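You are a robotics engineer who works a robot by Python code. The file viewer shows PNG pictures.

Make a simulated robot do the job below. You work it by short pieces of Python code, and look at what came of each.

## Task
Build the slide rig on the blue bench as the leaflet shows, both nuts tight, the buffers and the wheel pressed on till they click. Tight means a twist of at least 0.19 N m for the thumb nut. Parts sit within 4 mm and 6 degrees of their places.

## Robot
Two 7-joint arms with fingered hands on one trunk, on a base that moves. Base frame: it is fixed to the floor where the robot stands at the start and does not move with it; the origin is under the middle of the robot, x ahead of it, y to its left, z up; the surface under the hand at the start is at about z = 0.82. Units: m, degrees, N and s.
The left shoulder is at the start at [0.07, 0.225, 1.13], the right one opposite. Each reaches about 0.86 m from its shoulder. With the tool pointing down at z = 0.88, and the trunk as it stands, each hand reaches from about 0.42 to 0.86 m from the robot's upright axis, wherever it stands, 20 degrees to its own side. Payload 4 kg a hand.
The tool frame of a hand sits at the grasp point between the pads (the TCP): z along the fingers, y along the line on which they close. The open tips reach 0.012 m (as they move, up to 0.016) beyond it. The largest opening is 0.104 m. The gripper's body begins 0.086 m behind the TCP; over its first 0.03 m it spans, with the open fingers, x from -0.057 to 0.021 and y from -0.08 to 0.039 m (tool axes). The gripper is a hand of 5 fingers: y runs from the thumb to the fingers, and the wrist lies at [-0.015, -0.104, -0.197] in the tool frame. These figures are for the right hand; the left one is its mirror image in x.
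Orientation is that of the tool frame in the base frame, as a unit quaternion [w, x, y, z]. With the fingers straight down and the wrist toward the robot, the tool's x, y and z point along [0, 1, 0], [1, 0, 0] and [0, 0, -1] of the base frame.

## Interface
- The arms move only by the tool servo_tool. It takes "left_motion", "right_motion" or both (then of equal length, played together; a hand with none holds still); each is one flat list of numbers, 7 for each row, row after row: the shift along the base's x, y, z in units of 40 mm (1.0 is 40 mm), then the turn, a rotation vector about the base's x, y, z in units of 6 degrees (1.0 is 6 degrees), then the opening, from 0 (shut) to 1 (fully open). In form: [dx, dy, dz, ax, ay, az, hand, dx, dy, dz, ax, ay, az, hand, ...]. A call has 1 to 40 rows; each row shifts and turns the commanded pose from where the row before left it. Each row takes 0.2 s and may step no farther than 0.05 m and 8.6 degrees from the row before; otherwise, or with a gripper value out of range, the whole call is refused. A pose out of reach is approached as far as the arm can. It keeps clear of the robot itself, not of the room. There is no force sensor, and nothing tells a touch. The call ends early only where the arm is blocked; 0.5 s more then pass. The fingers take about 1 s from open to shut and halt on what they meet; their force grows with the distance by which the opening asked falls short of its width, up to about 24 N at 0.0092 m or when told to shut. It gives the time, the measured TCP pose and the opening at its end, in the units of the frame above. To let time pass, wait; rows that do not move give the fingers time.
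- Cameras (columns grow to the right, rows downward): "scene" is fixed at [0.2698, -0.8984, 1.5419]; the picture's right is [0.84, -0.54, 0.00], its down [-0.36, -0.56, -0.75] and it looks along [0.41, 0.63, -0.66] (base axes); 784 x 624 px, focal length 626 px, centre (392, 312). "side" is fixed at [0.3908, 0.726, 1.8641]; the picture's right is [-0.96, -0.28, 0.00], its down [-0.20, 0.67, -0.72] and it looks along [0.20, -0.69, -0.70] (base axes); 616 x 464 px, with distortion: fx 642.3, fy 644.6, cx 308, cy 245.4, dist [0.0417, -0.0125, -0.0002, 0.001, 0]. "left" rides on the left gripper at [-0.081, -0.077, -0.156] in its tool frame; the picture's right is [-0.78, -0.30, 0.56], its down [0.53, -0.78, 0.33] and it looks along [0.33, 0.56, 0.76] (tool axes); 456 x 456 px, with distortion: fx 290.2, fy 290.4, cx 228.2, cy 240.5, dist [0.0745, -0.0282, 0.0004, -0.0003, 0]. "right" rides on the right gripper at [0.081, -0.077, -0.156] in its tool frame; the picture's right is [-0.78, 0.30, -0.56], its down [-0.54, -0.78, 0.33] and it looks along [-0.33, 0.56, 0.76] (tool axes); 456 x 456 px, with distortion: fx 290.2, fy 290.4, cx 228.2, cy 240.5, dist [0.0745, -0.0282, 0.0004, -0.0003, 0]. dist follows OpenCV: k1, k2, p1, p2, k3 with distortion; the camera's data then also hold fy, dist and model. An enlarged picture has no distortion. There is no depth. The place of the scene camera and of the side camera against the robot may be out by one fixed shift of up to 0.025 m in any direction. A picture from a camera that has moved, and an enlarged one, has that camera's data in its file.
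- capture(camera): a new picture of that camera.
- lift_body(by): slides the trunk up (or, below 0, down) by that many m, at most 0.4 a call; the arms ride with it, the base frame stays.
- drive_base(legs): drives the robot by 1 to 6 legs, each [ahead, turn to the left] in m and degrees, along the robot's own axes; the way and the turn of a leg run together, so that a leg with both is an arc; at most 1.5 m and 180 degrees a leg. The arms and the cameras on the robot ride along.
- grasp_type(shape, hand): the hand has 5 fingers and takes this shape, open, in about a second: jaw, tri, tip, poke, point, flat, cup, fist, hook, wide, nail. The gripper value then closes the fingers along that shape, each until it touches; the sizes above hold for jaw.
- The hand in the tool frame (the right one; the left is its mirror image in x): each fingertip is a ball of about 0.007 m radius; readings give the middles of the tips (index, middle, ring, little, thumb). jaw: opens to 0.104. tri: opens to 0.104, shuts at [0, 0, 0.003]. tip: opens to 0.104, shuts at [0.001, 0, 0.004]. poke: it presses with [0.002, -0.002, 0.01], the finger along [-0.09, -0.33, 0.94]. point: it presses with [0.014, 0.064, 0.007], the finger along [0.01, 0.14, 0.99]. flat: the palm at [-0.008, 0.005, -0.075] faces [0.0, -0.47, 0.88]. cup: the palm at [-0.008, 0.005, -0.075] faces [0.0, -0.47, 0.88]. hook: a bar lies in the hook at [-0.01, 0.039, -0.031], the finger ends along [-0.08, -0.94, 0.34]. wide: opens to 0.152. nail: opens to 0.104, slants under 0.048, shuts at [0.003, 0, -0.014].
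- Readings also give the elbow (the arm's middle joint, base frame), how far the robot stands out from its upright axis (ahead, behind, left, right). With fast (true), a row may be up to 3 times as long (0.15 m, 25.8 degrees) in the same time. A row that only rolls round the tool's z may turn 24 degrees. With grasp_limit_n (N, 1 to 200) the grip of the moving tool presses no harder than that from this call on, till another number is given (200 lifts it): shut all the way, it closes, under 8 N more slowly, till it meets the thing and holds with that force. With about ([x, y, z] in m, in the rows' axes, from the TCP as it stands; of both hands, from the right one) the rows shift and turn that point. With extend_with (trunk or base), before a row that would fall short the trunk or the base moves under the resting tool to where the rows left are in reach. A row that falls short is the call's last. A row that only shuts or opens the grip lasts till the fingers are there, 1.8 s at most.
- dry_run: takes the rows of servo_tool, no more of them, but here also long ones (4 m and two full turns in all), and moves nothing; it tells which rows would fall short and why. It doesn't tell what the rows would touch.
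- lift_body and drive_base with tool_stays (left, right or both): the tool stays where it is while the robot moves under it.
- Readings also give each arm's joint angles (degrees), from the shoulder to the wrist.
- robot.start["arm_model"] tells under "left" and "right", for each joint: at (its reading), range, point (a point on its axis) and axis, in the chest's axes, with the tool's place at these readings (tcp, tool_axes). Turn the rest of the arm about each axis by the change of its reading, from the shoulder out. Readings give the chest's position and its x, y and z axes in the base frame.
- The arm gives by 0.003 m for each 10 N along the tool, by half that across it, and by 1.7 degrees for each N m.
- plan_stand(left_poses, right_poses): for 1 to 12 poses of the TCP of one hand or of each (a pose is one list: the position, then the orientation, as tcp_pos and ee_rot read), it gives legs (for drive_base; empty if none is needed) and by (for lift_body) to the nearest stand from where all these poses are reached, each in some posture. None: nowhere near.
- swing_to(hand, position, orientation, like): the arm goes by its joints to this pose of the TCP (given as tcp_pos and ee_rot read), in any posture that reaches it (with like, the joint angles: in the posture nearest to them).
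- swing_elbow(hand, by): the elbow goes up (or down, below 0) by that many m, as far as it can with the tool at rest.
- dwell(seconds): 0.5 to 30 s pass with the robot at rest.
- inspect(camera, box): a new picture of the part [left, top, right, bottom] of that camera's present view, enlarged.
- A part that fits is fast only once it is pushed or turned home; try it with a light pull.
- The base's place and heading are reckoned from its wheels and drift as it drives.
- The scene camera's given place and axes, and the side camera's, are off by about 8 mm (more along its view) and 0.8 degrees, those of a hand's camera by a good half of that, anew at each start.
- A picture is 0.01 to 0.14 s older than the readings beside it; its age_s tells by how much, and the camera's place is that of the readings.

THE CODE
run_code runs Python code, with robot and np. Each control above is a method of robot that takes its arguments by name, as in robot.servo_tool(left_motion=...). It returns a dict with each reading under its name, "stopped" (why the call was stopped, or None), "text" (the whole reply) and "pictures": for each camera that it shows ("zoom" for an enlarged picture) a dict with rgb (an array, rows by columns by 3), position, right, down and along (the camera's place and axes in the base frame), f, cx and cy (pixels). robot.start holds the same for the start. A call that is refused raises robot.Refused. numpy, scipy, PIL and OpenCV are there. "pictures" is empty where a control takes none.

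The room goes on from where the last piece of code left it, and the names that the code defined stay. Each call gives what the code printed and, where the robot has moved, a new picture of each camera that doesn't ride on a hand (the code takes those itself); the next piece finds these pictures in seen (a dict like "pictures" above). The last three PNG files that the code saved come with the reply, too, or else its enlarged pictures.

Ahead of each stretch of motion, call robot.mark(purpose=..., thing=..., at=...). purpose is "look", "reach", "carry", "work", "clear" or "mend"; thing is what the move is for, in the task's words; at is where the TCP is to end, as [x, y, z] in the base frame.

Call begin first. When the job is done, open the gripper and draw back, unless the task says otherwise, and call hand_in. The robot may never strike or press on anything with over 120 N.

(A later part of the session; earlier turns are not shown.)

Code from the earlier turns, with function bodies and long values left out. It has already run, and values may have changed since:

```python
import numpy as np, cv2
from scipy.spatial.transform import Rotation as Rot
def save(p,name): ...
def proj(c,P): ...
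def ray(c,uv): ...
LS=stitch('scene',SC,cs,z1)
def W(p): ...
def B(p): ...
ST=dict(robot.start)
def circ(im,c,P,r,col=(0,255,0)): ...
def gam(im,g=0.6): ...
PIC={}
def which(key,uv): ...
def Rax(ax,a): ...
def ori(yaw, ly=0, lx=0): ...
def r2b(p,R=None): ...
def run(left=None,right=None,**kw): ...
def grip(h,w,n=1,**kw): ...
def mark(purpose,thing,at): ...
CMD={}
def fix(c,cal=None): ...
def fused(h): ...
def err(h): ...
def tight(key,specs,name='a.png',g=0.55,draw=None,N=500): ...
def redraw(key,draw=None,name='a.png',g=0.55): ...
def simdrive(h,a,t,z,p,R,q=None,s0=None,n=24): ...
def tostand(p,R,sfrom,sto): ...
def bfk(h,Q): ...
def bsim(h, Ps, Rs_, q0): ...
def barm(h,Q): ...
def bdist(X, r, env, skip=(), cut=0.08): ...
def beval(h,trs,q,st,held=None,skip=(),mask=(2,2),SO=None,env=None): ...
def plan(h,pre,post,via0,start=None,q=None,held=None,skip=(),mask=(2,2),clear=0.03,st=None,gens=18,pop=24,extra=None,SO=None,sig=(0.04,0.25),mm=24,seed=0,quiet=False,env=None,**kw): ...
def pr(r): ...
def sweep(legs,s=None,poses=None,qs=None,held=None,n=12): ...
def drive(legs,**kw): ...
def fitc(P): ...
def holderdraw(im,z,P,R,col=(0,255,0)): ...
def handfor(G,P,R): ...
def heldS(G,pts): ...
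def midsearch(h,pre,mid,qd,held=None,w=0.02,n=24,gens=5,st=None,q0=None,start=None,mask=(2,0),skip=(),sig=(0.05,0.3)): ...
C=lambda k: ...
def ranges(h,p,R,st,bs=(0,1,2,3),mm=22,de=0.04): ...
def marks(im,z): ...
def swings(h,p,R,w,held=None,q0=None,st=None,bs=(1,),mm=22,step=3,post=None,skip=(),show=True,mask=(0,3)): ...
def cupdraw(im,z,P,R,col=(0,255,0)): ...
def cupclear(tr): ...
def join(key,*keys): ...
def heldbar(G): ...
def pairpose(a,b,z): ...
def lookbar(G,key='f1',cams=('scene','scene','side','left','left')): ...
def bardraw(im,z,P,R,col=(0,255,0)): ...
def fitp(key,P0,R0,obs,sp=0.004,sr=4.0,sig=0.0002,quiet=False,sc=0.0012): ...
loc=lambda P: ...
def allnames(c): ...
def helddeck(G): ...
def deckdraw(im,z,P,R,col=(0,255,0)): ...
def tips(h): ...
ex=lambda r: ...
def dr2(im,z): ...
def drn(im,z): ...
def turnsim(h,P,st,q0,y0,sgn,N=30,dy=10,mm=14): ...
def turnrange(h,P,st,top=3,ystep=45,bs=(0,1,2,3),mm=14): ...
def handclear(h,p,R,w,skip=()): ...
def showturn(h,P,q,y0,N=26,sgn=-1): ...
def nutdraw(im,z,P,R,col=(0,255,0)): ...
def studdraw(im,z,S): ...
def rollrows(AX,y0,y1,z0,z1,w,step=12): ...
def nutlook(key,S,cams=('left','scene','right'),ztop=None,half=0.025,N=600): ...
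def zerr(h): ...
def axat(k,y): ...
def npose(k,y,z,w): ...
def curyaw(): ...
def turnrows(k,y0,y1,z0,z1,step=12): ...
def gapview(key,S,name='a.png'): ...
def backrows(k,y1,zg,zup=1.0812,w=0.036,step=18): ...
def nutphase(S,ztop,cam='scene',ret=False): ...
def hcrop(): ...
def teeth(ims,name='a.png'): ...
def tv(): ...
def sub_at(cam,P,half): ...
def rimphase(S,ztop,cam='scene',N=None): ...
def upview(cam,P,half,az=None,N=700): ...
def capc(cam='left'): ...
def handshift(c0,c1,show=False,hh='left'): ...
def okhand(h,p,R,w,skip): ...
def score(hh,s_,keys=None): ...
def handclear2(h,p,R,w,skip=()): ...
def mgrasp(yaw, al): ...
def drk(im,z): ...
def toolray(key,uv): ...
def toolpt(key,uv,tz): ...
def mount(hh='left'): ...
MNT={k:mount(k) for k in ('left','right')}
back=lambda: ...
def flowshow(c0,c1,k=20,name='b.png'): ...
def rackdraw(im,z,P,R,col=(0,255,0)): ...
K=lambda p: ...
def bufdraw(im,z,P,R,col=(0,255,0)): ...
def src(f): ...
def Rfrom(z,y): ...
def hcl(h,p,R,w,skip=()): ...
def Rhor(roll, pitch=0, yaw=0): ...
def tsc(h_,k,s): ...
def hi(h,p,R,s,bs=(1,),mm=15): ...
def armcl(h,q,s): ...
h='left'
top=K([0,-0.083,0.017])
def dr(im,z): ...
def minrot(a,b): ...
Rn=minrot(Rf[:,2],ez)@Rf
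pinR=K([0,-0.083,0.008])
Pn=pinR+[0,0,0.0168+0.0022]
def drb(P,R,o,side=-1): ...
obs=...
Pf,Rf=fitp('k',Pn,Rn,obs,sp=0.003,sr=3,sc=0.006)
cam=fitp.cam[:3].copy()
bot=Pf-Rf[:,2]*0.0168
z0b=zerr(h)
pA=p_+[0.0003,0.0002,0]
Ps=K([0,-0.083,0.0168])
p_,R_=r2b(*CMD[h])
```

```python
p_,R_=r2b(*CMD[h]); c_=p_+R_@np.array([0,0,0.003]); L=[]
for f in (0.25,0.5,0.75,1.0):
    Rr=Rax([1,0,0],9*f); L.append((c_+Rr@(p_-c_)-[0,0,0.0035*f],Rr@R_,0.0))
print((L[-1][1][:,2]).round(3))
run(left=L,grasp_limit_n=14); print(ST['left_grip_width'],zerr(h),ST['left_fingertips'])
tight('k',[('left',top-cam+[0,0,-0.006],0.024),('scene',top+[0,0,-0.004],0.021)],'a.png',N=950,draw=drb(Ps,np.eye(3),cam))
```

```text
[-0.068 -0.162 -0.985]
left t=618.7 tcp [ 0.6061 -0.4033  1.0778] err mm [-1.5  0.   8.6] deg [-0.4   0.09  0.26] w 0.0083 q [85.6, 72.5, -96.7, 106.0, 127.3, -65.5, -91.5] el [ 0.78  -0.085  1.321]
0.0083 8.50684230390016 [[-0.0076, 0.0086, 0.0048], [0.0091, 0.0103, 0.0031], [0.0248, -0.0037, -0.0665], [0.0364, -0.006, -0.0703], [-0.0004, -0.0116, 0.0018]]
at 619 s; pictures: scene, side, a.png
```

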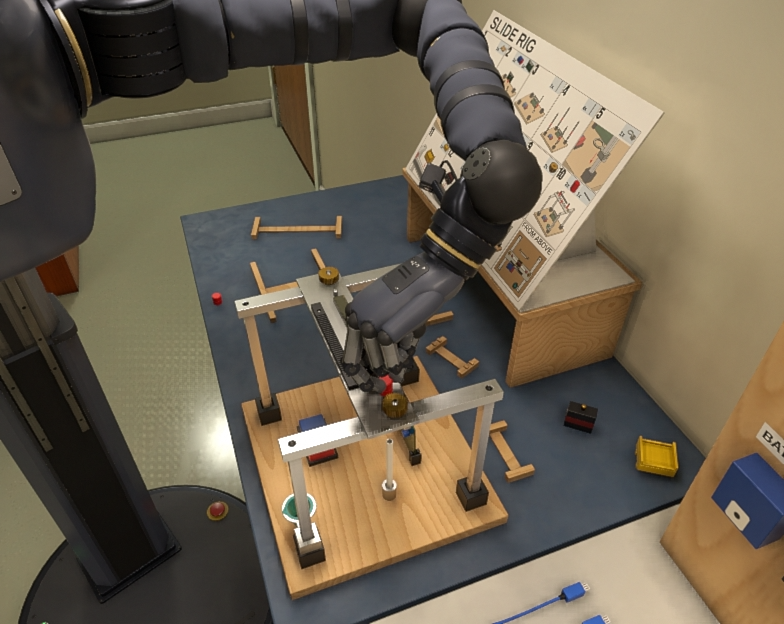

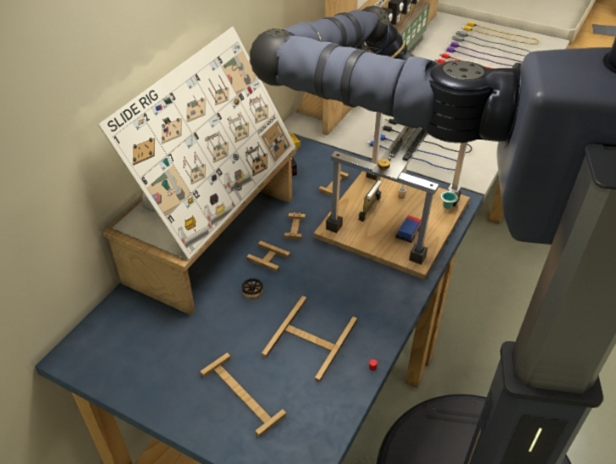

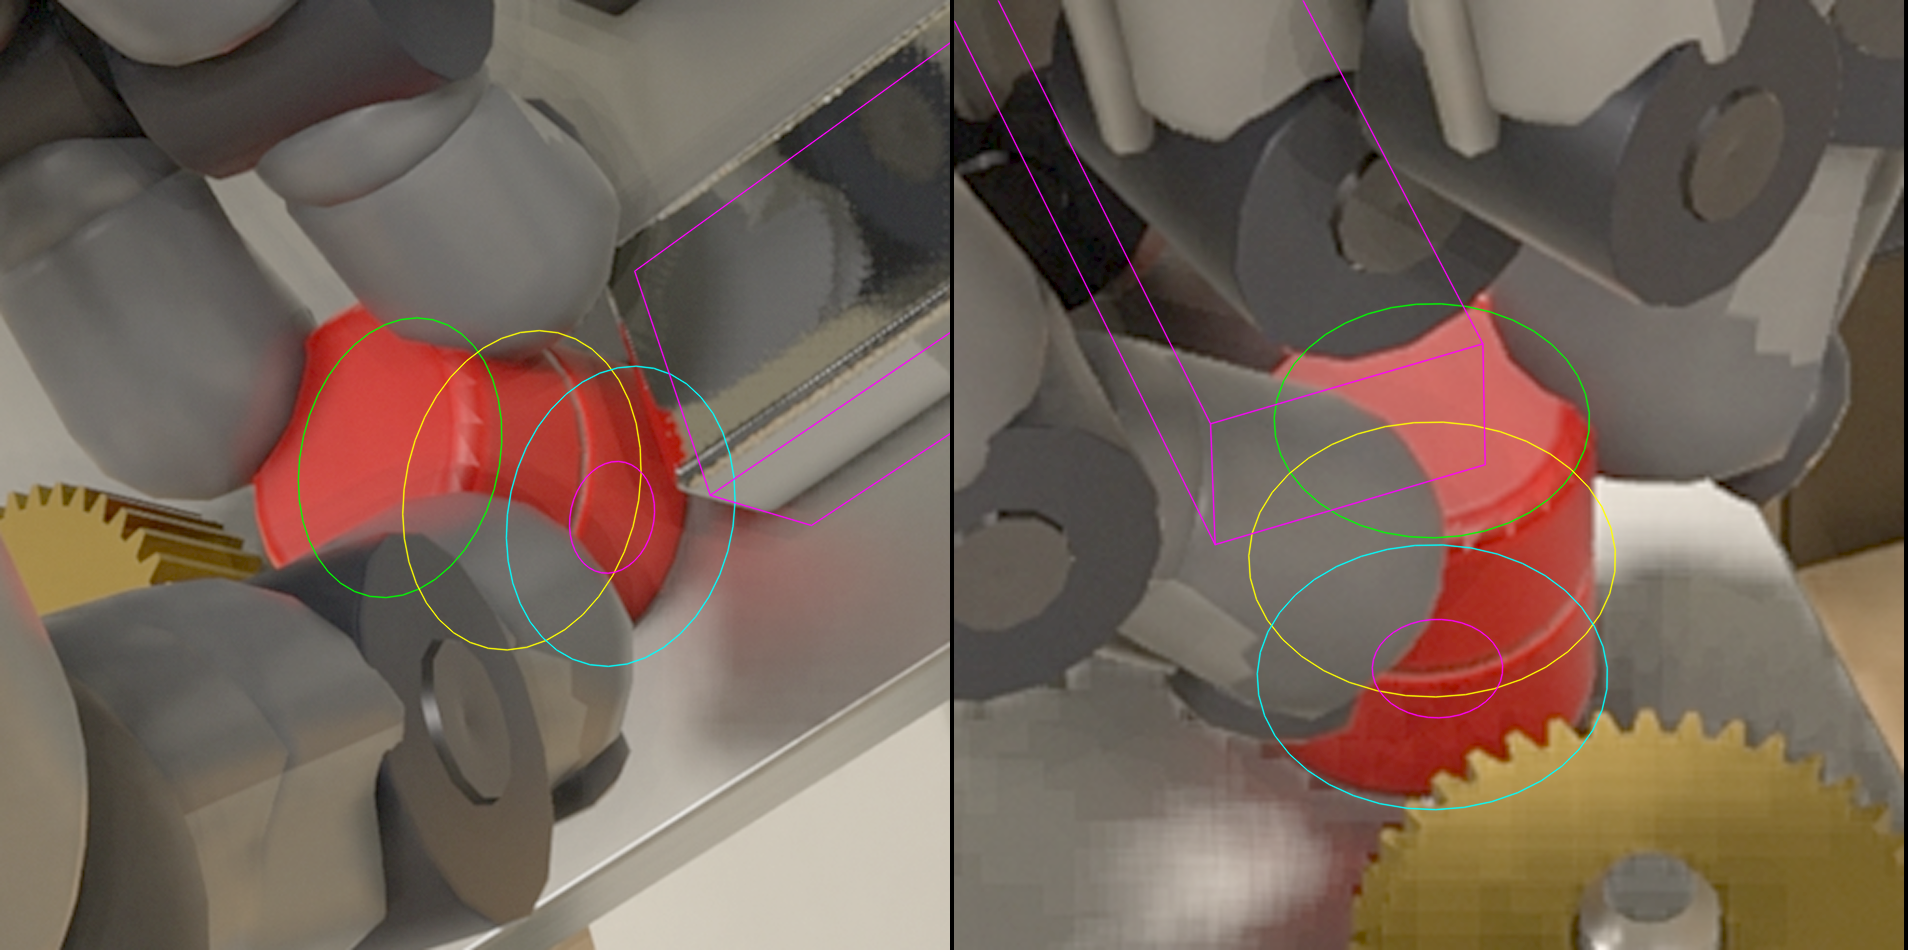

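```python
PIC['bp']=PIC['k']
p_,R_=r2b(*CMD[h])
run(left=[(p_+[-0.0003,0,d],R_,0.0) for d in (0.003,0.006,0.008,0.0095,0.0105)],grasp_limit_n=8); print(ST['left_grip_width'],zerr(h),ST['left_fingertips'])
tight('k',[('left',top-cam+[0,0,-0.006],0.024),('scene',top+[0,0,-0.004],0.021)],'a.png',N=950,draw=drb(Ps,np.eye(3),cam))
```

```text
left t=620.2 tcp [ 0.6078 -0.4032  1.0801] err mm [0.5 0.1 0.4] deg [ 0.29 -0.15  0.44] w 0.0062 q [86.1, 72.6, -96.2, 106.2, 127.1, -66.5, -90.5] el [ 0.779 -0.084  1.323]
0.0062 1.0116807894453572 [[-0.0087, 0.0088, 0.0037], [0.01, 0.0104, 0.0037], [0.0248, -0.0037, -0.0665], [0.0364, -0.006, -0.0703], [-0.0004, -0.0094, 0.002]]
at 620 s; pictures: scene, side, a.png
```

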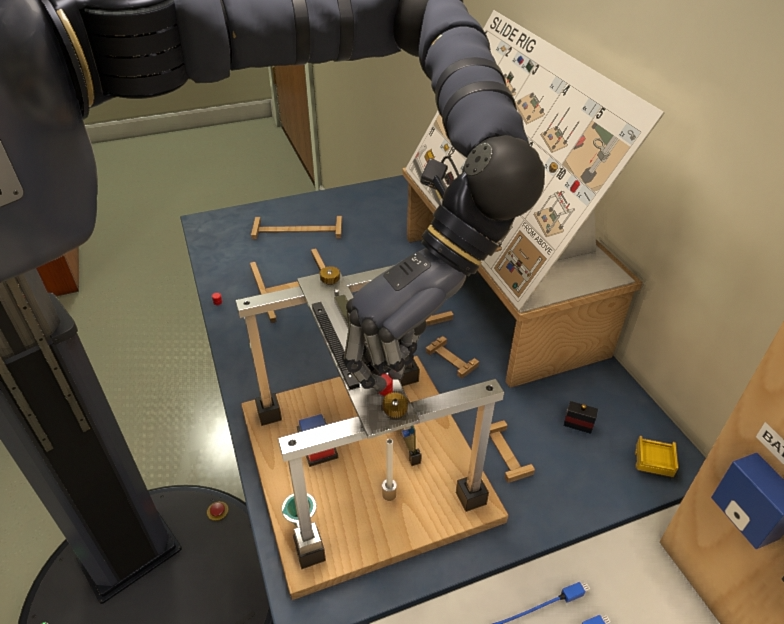

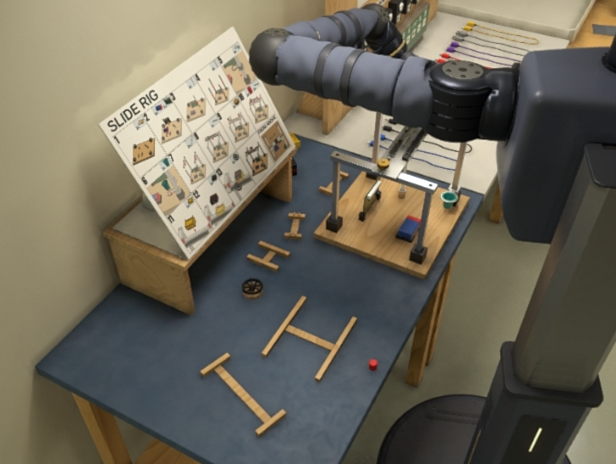

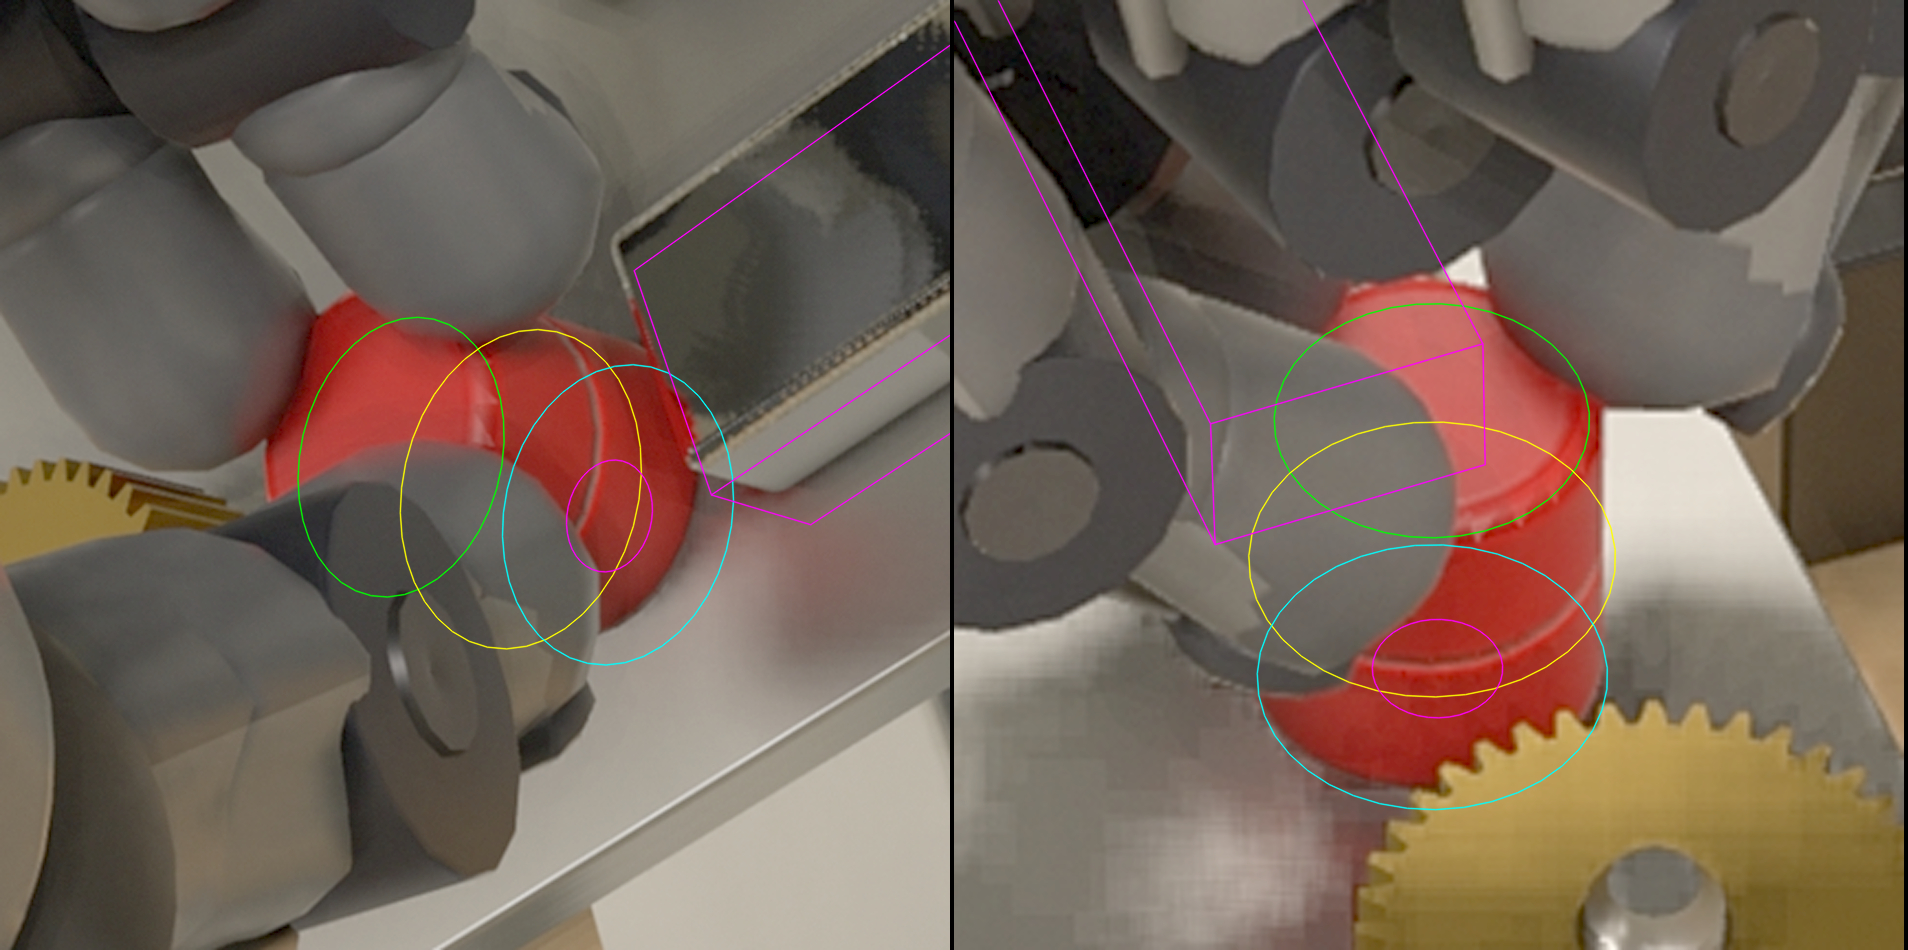

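```python
tight('k2',[('left',top-cam+[0,-0.004,-0.008],0.036),('scene',top+[0,-0.01,-0.006],0.036)],'a.png',N=980)
a=PIC['dk'][0][0]; save(cv2.resize(gam(a['rgb'],0.8)[230:560,230:560],None,fx=3,fy=3,interpolation=cv2.INTER_CUBIC),'b.png')
L_=np.array(LS); save(cv2.resize(L_[1130:1330,790:1010],None,fx=5,fy=5,interpolation=cv2.INTER_CUBIC),'c.png')
```

```text
at 620 s; pictures: a.png, b.png, c.png
```

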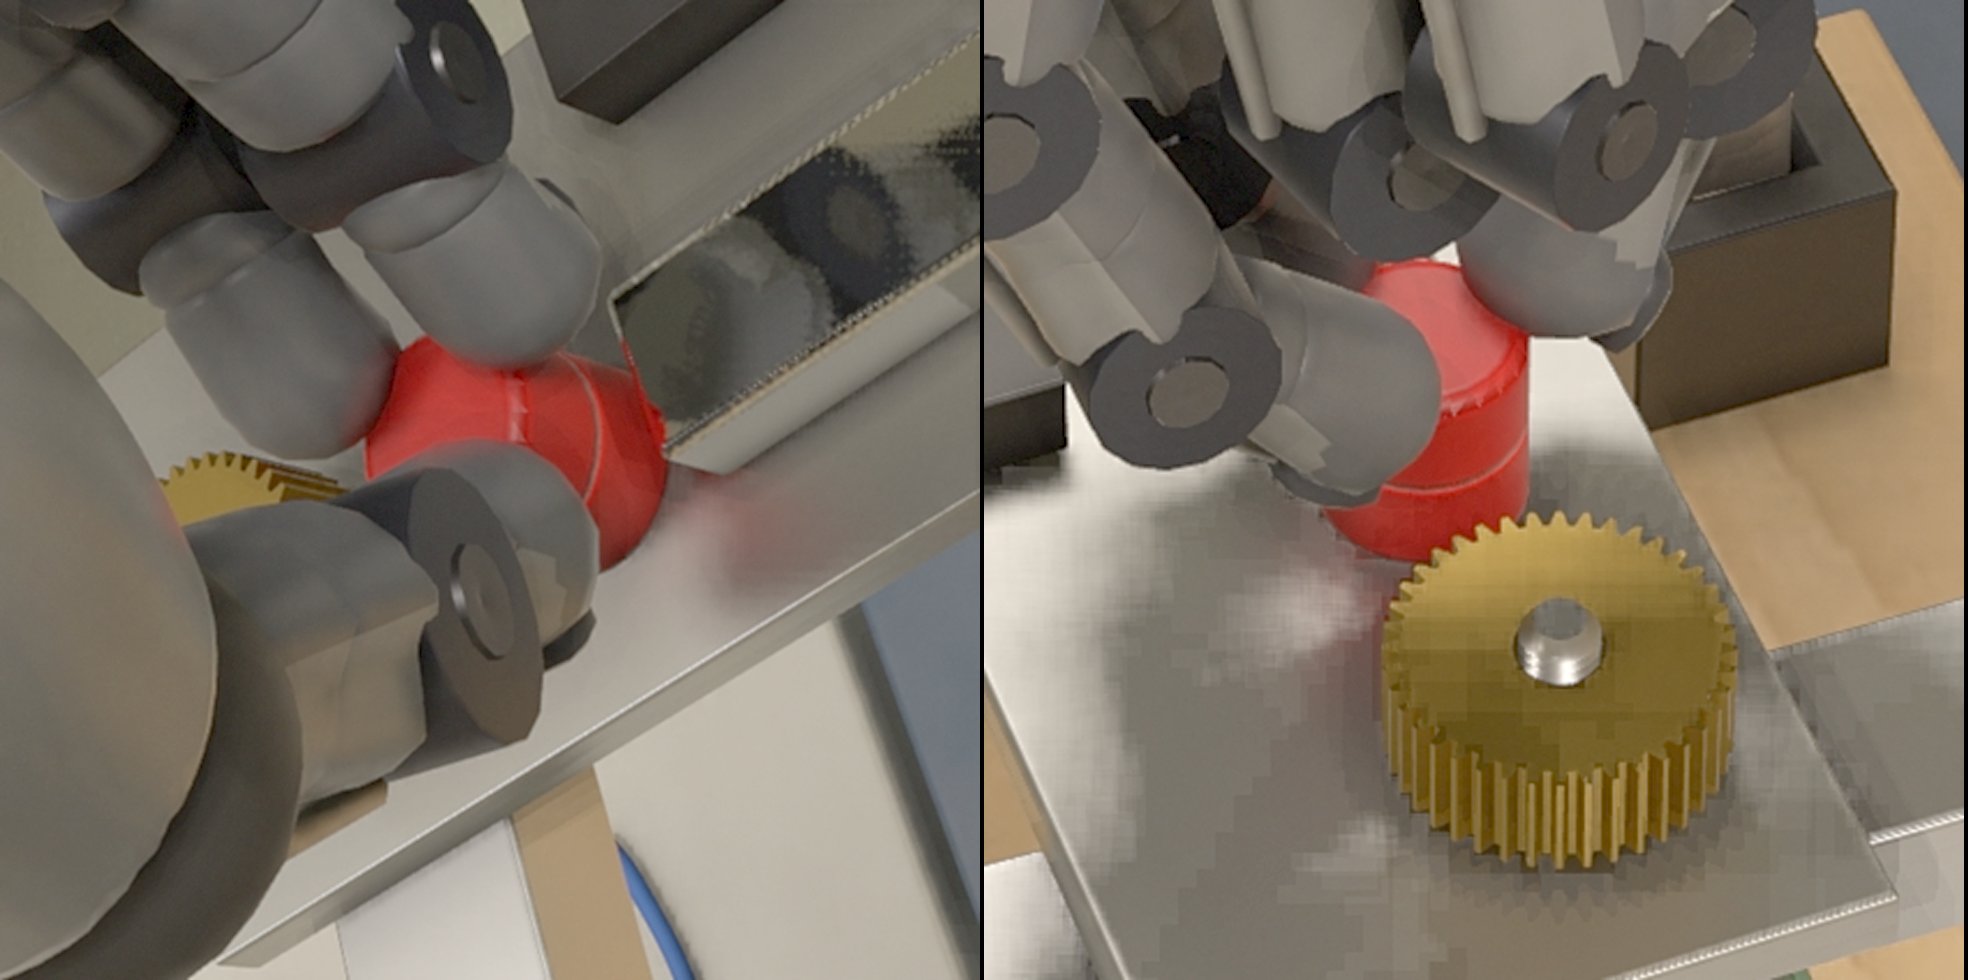

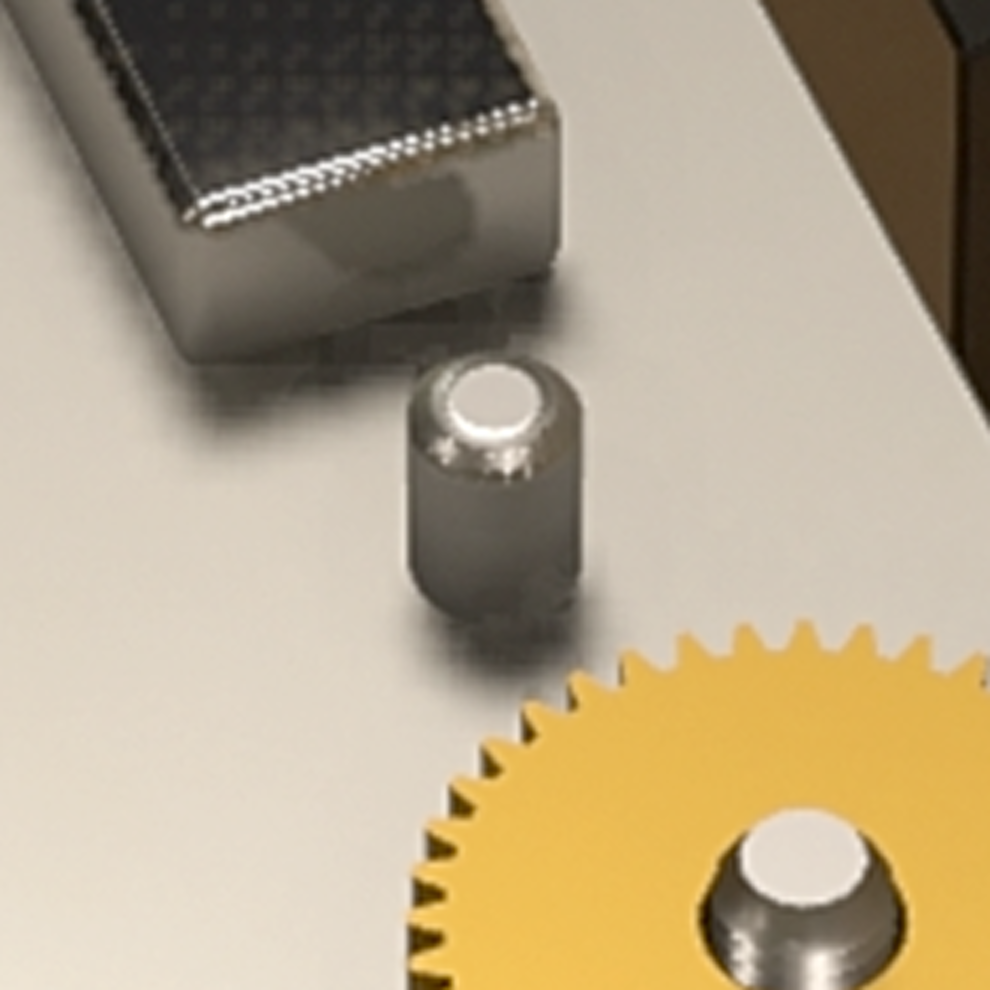

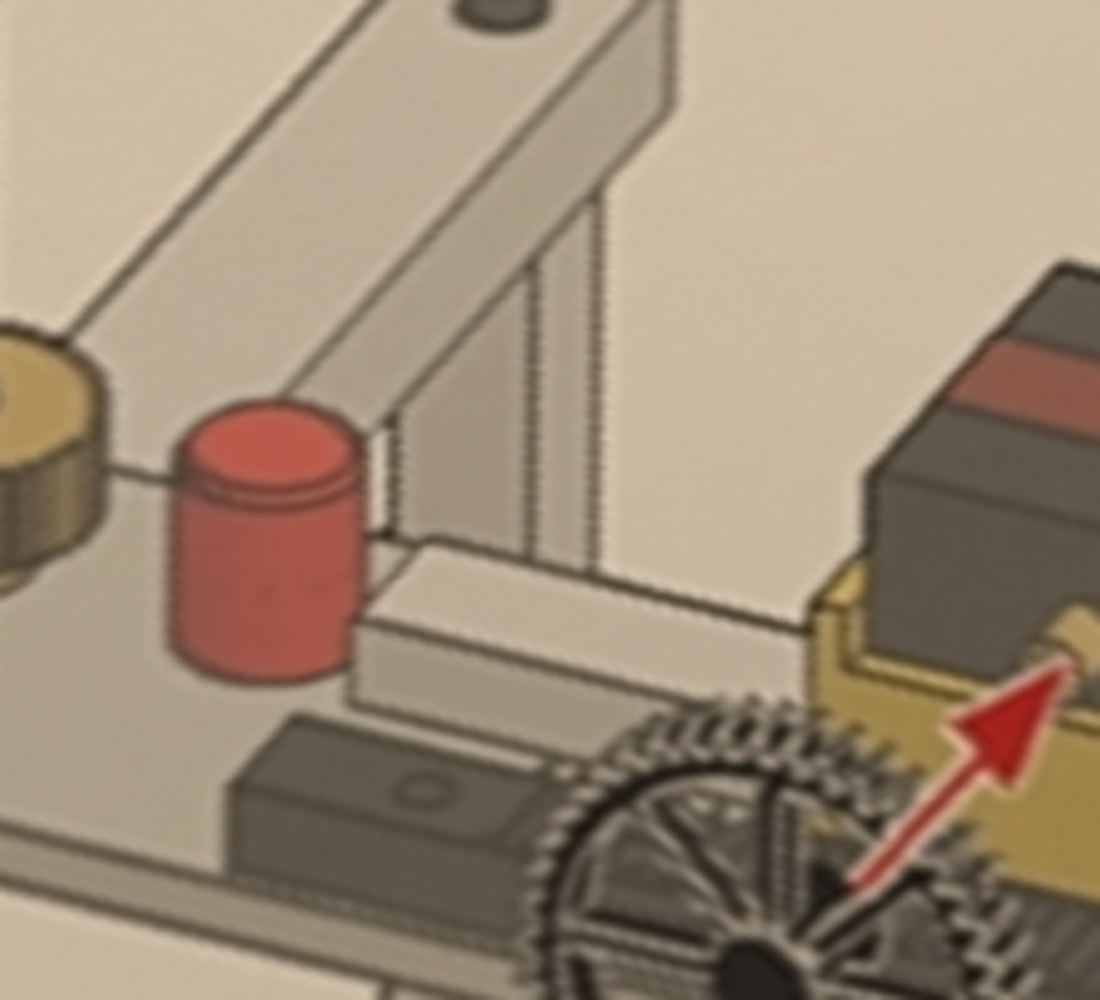

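```python
obs=[('k',K([-0.0062,-0.0723,0.008]),(612,301)),('k',K([0.0062,-0.0723,0.008]),(667,448)),('k',K([0.0176,-0.1313,0]),(222,962),(1897,896)),
 ('c',(0,0,0),(0,0,1),0.0069,(505,410),(1500,366),(1460,391),(1420,268),(368,460)),
 ('c',(0,0,-0.009),(0,0,1),0.0081,(601,430),(585,372),(587,497),(1420,490),(1480,480),(1520,448)),
 ('c',(0,0,-0.0168),(0,0,1),0.0078,(667,480),(645,540),(1400,560),(1340,533)),
 ('y',(0,0,0),(0,0,1),0.0081,(1529,400),(1529,470))]
Pf,Rf=fitp('k2',Ps,np.eye(3),obs,sp=0.003,sr=1,sc=0.006); cam=fitp.cam[:3].copy(); print(Pf-Ps)
def dr(im,z):
    o=cam if z['cam']=='left' else 0
    drb(Pf,Rf,cam)(im,z); circ(im,z,W([r2b(t)+cam-o for t in tips(h)[[0,1,4]]]),0.007,(255,255,255))
redraw('k2',dr); print((np.array([r2b(t)+cam for t in tips(h)[[0,1,4]]])-Pf).round(4)*1000, r2b(*CMD[h])[0])
```

```text
fit [ 0.6049 -0.4093  1.0784] d mm [-0.4  0.1  1.6] deg [-0.  -0.4  0. ] sd [0.1 0.1 0.1] [0.6 0.7 1. ] cams [ 0.7 -7.4 -0.2  0.   0.   0. ] 
  res [ 0.   0.1 -0.1  0.3  0.  -0.2 -0.1  0.3 -0.2  0.4  0.1  0.2 -0.1 -0.1 -0.2 -0.6 -0.1 -0.2 -0.5  0.1 -0.4 -0.1 -0.   0.1  0.6 -0.   0.1 -0.2 -0.2]
[-0.0004  0.0001  0.0016]
[[ -5.4   7.1  -2.3]
 [ -6.5 -11.4   0.7]
 [ 13.1  -0.6  -0.5]] [ 0.6073 -0.4033  1.0797]
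at 620 s; pictures: a.png
```

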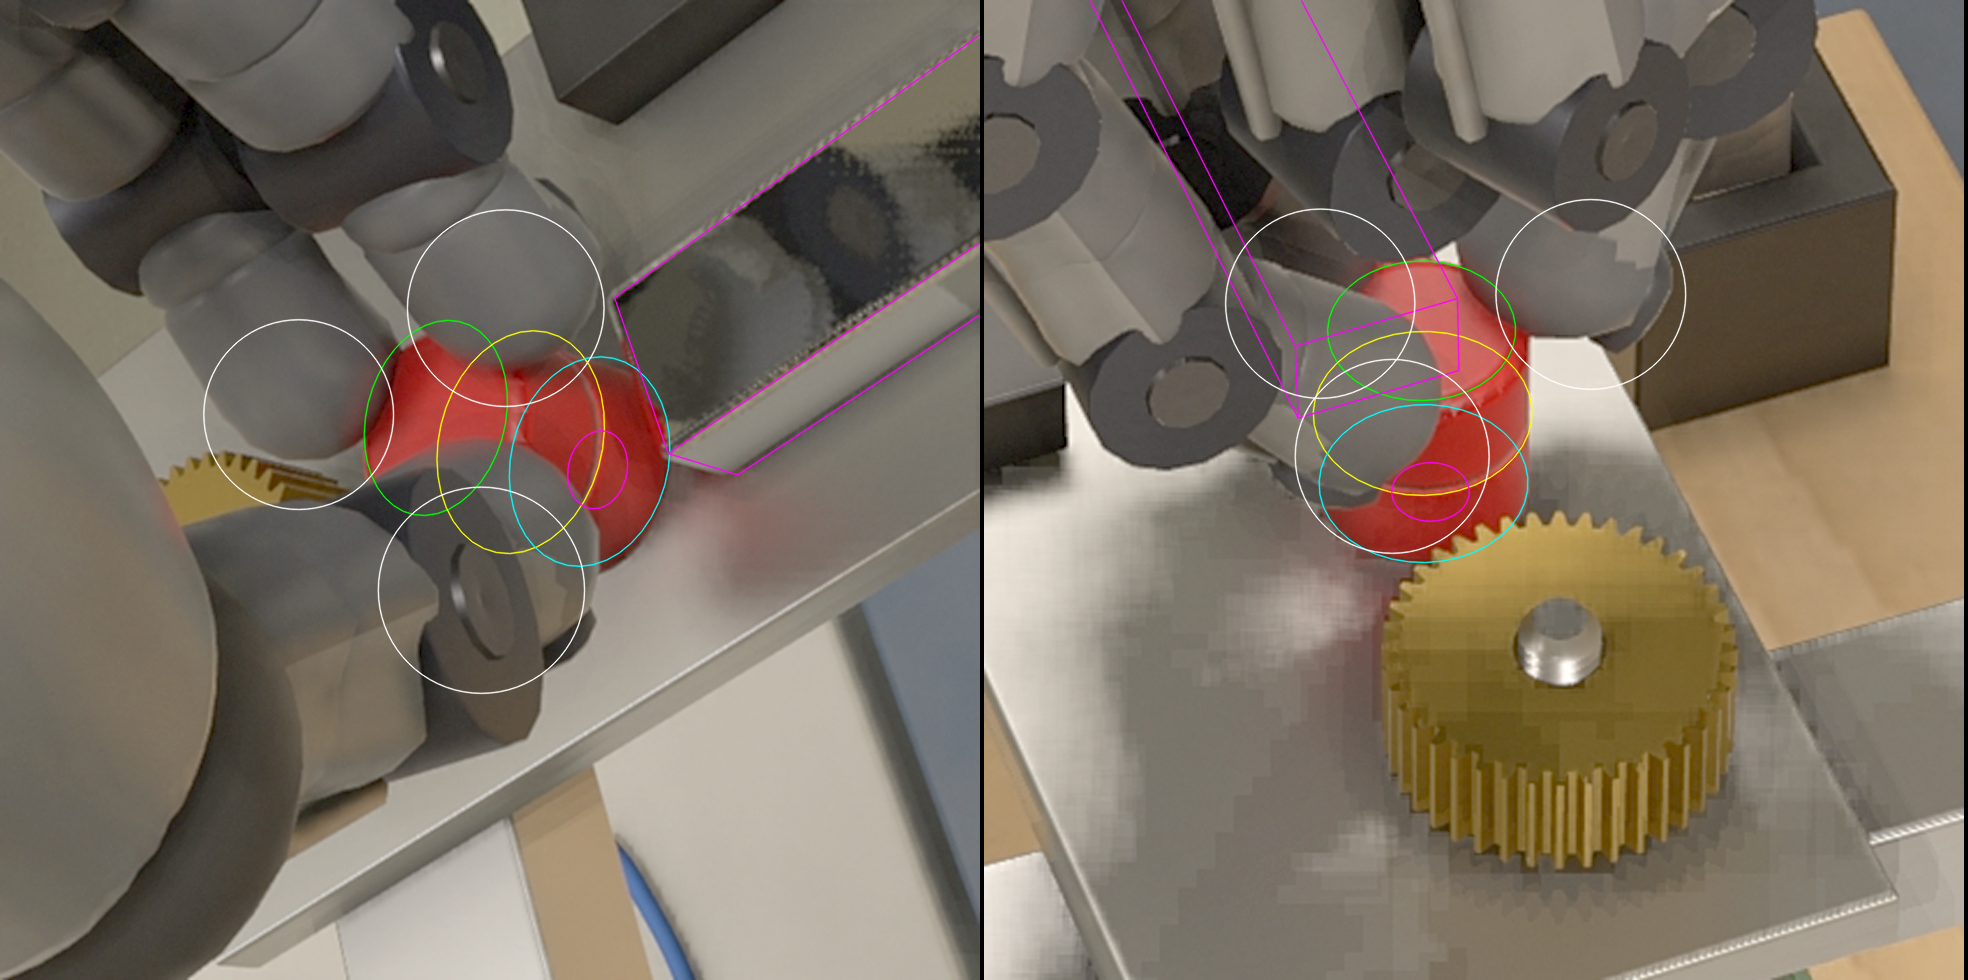

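```python
def onz(key,uv,zz):
    z,u=which(key,uv); cf=fix(z); c=B(cf['position']); d=B(cf['position']+ray(cf,u))-c; return c+d*(zz-c[2])/d[2]
def topix(key,i,P):
    z,x=PIC[key][i]; return proj(fix(z),W(P))[0]+[x,0]
s0=onz('dk',(497.7,515.7),1.0762); s1=onz('k2',(1560,617),1.0762); p0=onz('dk',(394.7,362.7),1.068); b1_=onz('k2',(1422,331),1.0775)
print('stud',s0.round(4),s1.round(4),'pin',p0.round(4),'buf',b1_.round(4))
c0=onz('dk',(746,724),1.0596); c1=onz('k2',(1897,896),1.0596); print('corner',c0.round(4),c1.round(4),K([0.0176,-0.1313,0]).round(4))
for zz in (1.0765,1.0775,1.0785): print(zz,((onz('k2',(1422,331),zz)-(p0+s1-s0))*1000).round(1))
```

```text
stud [ 0.6055 -0.4375  1.0762] [ 0.6051 -0.4368  1.0762] pin [ 0.6057 -0.4088  1.068 ] buf [ 0.6052 -0.4087  1.0775]
corner [ 0.6237 -0.4571  1.0596] [ 0.6236 -0.4564  1.0596] [ 0.6234 -0.4576  1.0605]
1.0765 [0.1 0.3 8.5]
1.0775 [-0.2 -0.6  9.5]
1.0785 [-0.5 -1.4 10.5]
at 620 s; pictures: none, as the robot has not moved
```

```python
for nm,uv,tz in (('index',(510,277),0.0037),('middle',(305,368),0.0037),('thumb',(492,545),0.002)): print(nm,(toolpt('k2',uv,tz)*1000).round(1))
print(ST['left_fingertips']); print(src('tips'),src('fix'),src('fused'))
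z=PIC['k2'][0][0]; cf=fix(z); p_,R_=r2b(*CMD[h]); print('cam in tool (cmd)',(R_.T@(B(cf['position'])-p_)*1000).round(1),MNT['left'][0]*1000)
e,Rr=fused(h); print(B(np.degrees(Rot.from_matrix(Rr@CMD[h][1].T).as_rotvec()))); err(h)
```

```text
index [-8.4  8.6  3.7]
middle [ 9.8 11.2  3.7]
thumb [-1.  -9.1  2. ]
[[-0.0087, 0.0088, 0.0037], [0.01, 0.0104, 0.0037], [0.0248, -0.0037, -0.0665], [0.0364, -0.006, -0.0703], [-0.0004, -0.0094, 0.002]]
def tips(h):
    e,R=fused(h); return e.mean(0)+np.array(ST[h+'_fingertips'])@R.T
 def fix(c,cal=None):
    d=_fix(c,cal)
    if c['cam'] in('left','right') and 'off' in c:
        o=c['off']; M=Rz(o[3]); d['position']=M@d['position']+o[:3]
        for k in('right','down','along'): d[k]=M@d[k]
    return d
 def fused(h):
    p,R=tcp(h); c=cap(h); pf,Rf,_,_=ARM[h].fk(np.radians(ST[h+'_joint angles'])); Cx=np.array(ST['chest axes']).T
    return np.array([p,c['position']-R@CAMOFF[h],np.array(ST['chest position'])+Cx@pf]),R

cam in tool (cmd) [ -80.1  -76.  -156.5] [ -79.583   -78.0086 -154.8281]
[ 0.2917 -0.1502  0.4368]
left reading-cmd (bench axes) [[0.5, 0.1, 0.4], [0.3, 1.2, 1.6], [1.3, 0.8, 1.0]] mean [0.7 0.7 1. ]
at 620 s; pictures: none, as the robot has not moved
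```

```python
def tri2(key,uvs,cam=np.zeros(3)):
    A=np.zeros((3,3)); b=np.zeros(3)
    for uv in uvs:
        z,u=which(key,uv); cf=fix(z); c=B(cf['position']); d=B(cf['position']+ray(cf,u))-c; d/=np.linalg.norm(d)
        if z['cam'] in('left','right'): c=c+cam
        M=np.eye(3)-np.outer(d,d); A+=M; b+=M@c
    return np.linalg.solve(A,b)
th=tri2('k2',[(492,545),(1563,242)],cam); mi=tri2('k2',[(305,368),(1346,398)],cam)
print('thumb',((th-Pf)*1000).round(1),'middle',((mi-Pf)*1000).round(1))
p_,R_=r2b(*CMD[h]); off_=((th-(p_+R_@[-0.001,-0.0091,0.002]))+(mi-(p_+R_@[0.0098,0.011,0.0037])))/2; print('real-cmd',(off_*1000).round(1))
Rn=ori(180); pn=Pf+[0,0,-0.0037]-Rn@np.array([0,0.0012,0.0035])-off_; print(pn,((pn-p_)*1000).round(1),handclear2(h,pn+off_-[0,0,0.0012],Rn,0.018,('deck',)))
```

```text
thumb [12.2  3.   1.8] middle [-8.1 -7.4  3.3]
real-cmd [ 0.7 -3.3  3.2]
[ 0.6054 -0.4059  1.0749] [-1.9 -2.6 -4.8] 0:nutR
at 620 s; pictures: none, as the robot has not moved
```

```python
Rm=Rot.from_rotvec(0.5*Rot.from_matrix(Rn@R_.T).as_rotvec()).as_matrix()@R_
grip(h,0.018)
run(left=[((p_+pn)/2+[0,0,0.001],Rm,0.018),(pn,Rn,0.018)]); grip(h,0.0,grasp_limit_n=7); print(ST['left_grip_width'],ST['left_fingertips'],zerr(h))
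tight('k',[('left',top-cam+[0,0,-0.006],0.026),('scene',top+[0,-0.008,-0.004],0.026)],'a.png',N=800)
if ST['left_grip_width']>0.0085:
    run(left=[(pn+[0,0,0.001],Rn,0.0),(pn+[0,0,0.0024],Rn,0.0)]); print(ST['left_grip_width'],ST['left_fingertips'],zerr(h))
    tight('k3',[('left',top-cam+[0,0,-0.006],0.026),('scene',top+[0,-0.008,-0.004],0.026)],'b.png',N=800)
```

```text
left t=621.5 tcp [ 0.6078 -0.4034  1.08  ] err mm [ 0.5 -0.   0.3] deg [ 0.29 -0.15  0.44] w 0.0183 q [86.1, 72.5, -96.2, 106.2, 127.1, -66.5, -90.4] el [ 0.779 -0.084  1.323]
left t=622.4 tcp [ 0.6047 -0.406   1.0765] err mm [-0.7 -0.1  1.6] deg [ 0.27 -0.21  0.15] w 0.0185 q [87.9, 66.0, -97.5, 102.2, 124.1, -73.2, -82.1] el [ 0.776 -0.121  1.321]
left t=623.3 tcp [ 0.6049 -0.406   1.0766] err mm [-0.5 -0.   1.7] deg [ 0.18 -0.14  0.15] w 0.0056 q [87.9, 66.0, -97.5, 102.2, 124.1, -73.1, -82.1] el [ 0.774 -0.124  1.326]
0.0056 [[-0.0087, 0.0097, 0.0042], [0.0091, 0.0107, 0.004], [0.0245, -0.0073, -0.0566], [0.0361, -0.0082, -0.0635], [0.0, -0.0137, 0.0036]] 1.0814087206127236
at 624 s; pictures: scene, side, a.png
```

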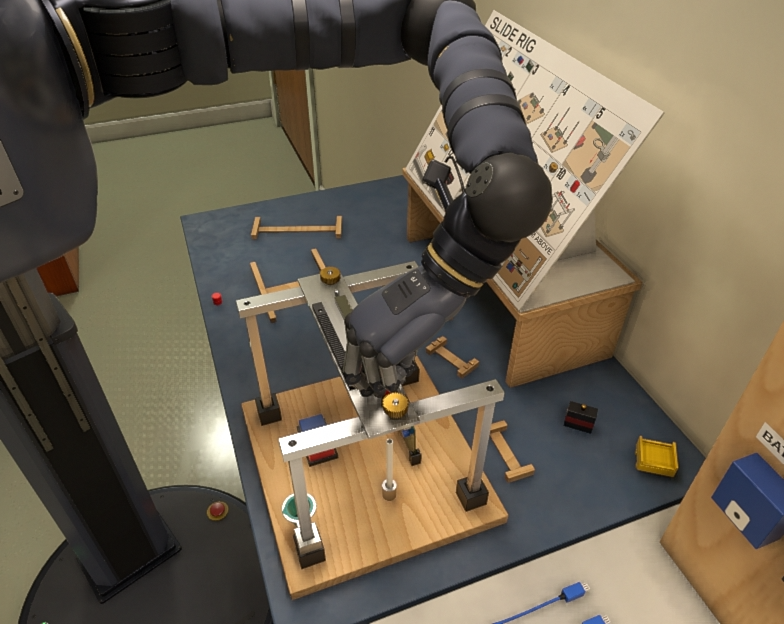

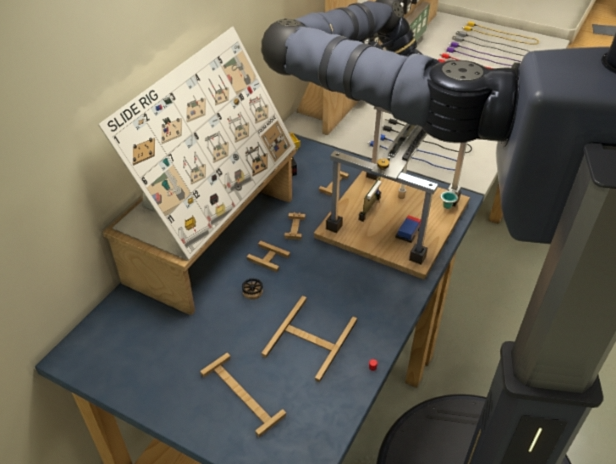

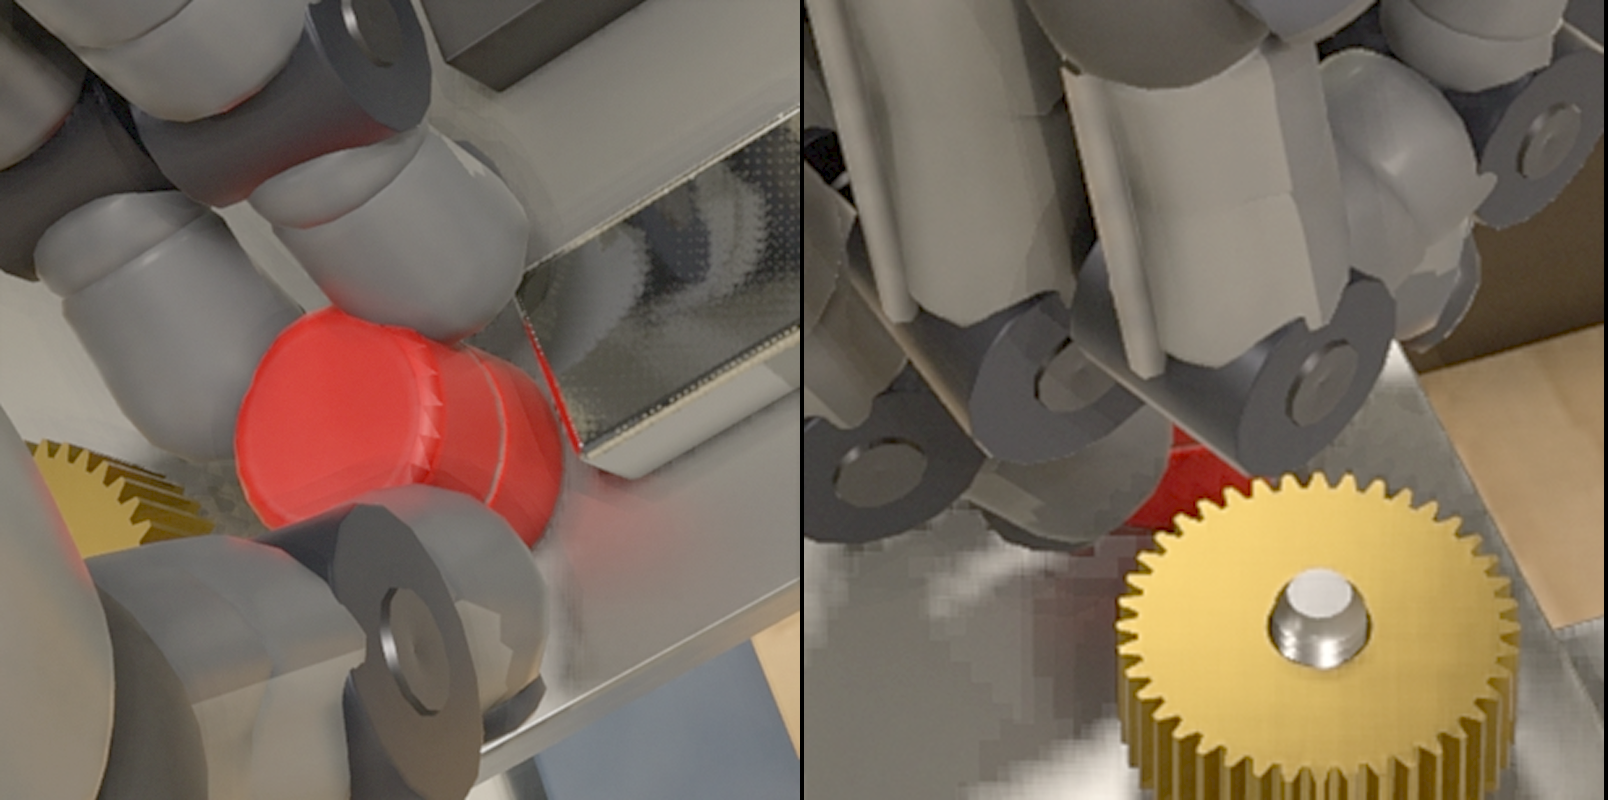

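```python
run(left=[(pn+[0,0,0.001],Rn,0.0),(pn+[0,0,0.0026],Rn,0.0)]); print(ST['left_grip_width'],ST['left_fingertips'],zerr(h))
tight('k3',[('left',top-cam+[0,0,-0.006],0.026),('scene',top+[0,-0.008,-0.004],0.026)],'b.png',N=800)
```

```text
left t=624.4 tcp [ 0.6061 -0.4054  1.0776] err mm [0.7 0.6 0.1] deg [ 0.18 -0.14  0.15] w 0.0049 q [87.9, 66.0, -97.4, 102.2, 124.1, -73.3, -82.1] el [ 0.774 -0.124  1.326]
0.0049 [[-0.0091, 0.0086, 0.0049], [0.0096, 0.0097, 0.0044], [0.025, -0.0058, -0.0645], [0.0361, -0.0057, -0.0694], [0.0, -0.0129, 0.0039]] -0.7542882988990455
at 624 s; pictures: scene, side, b.png
```

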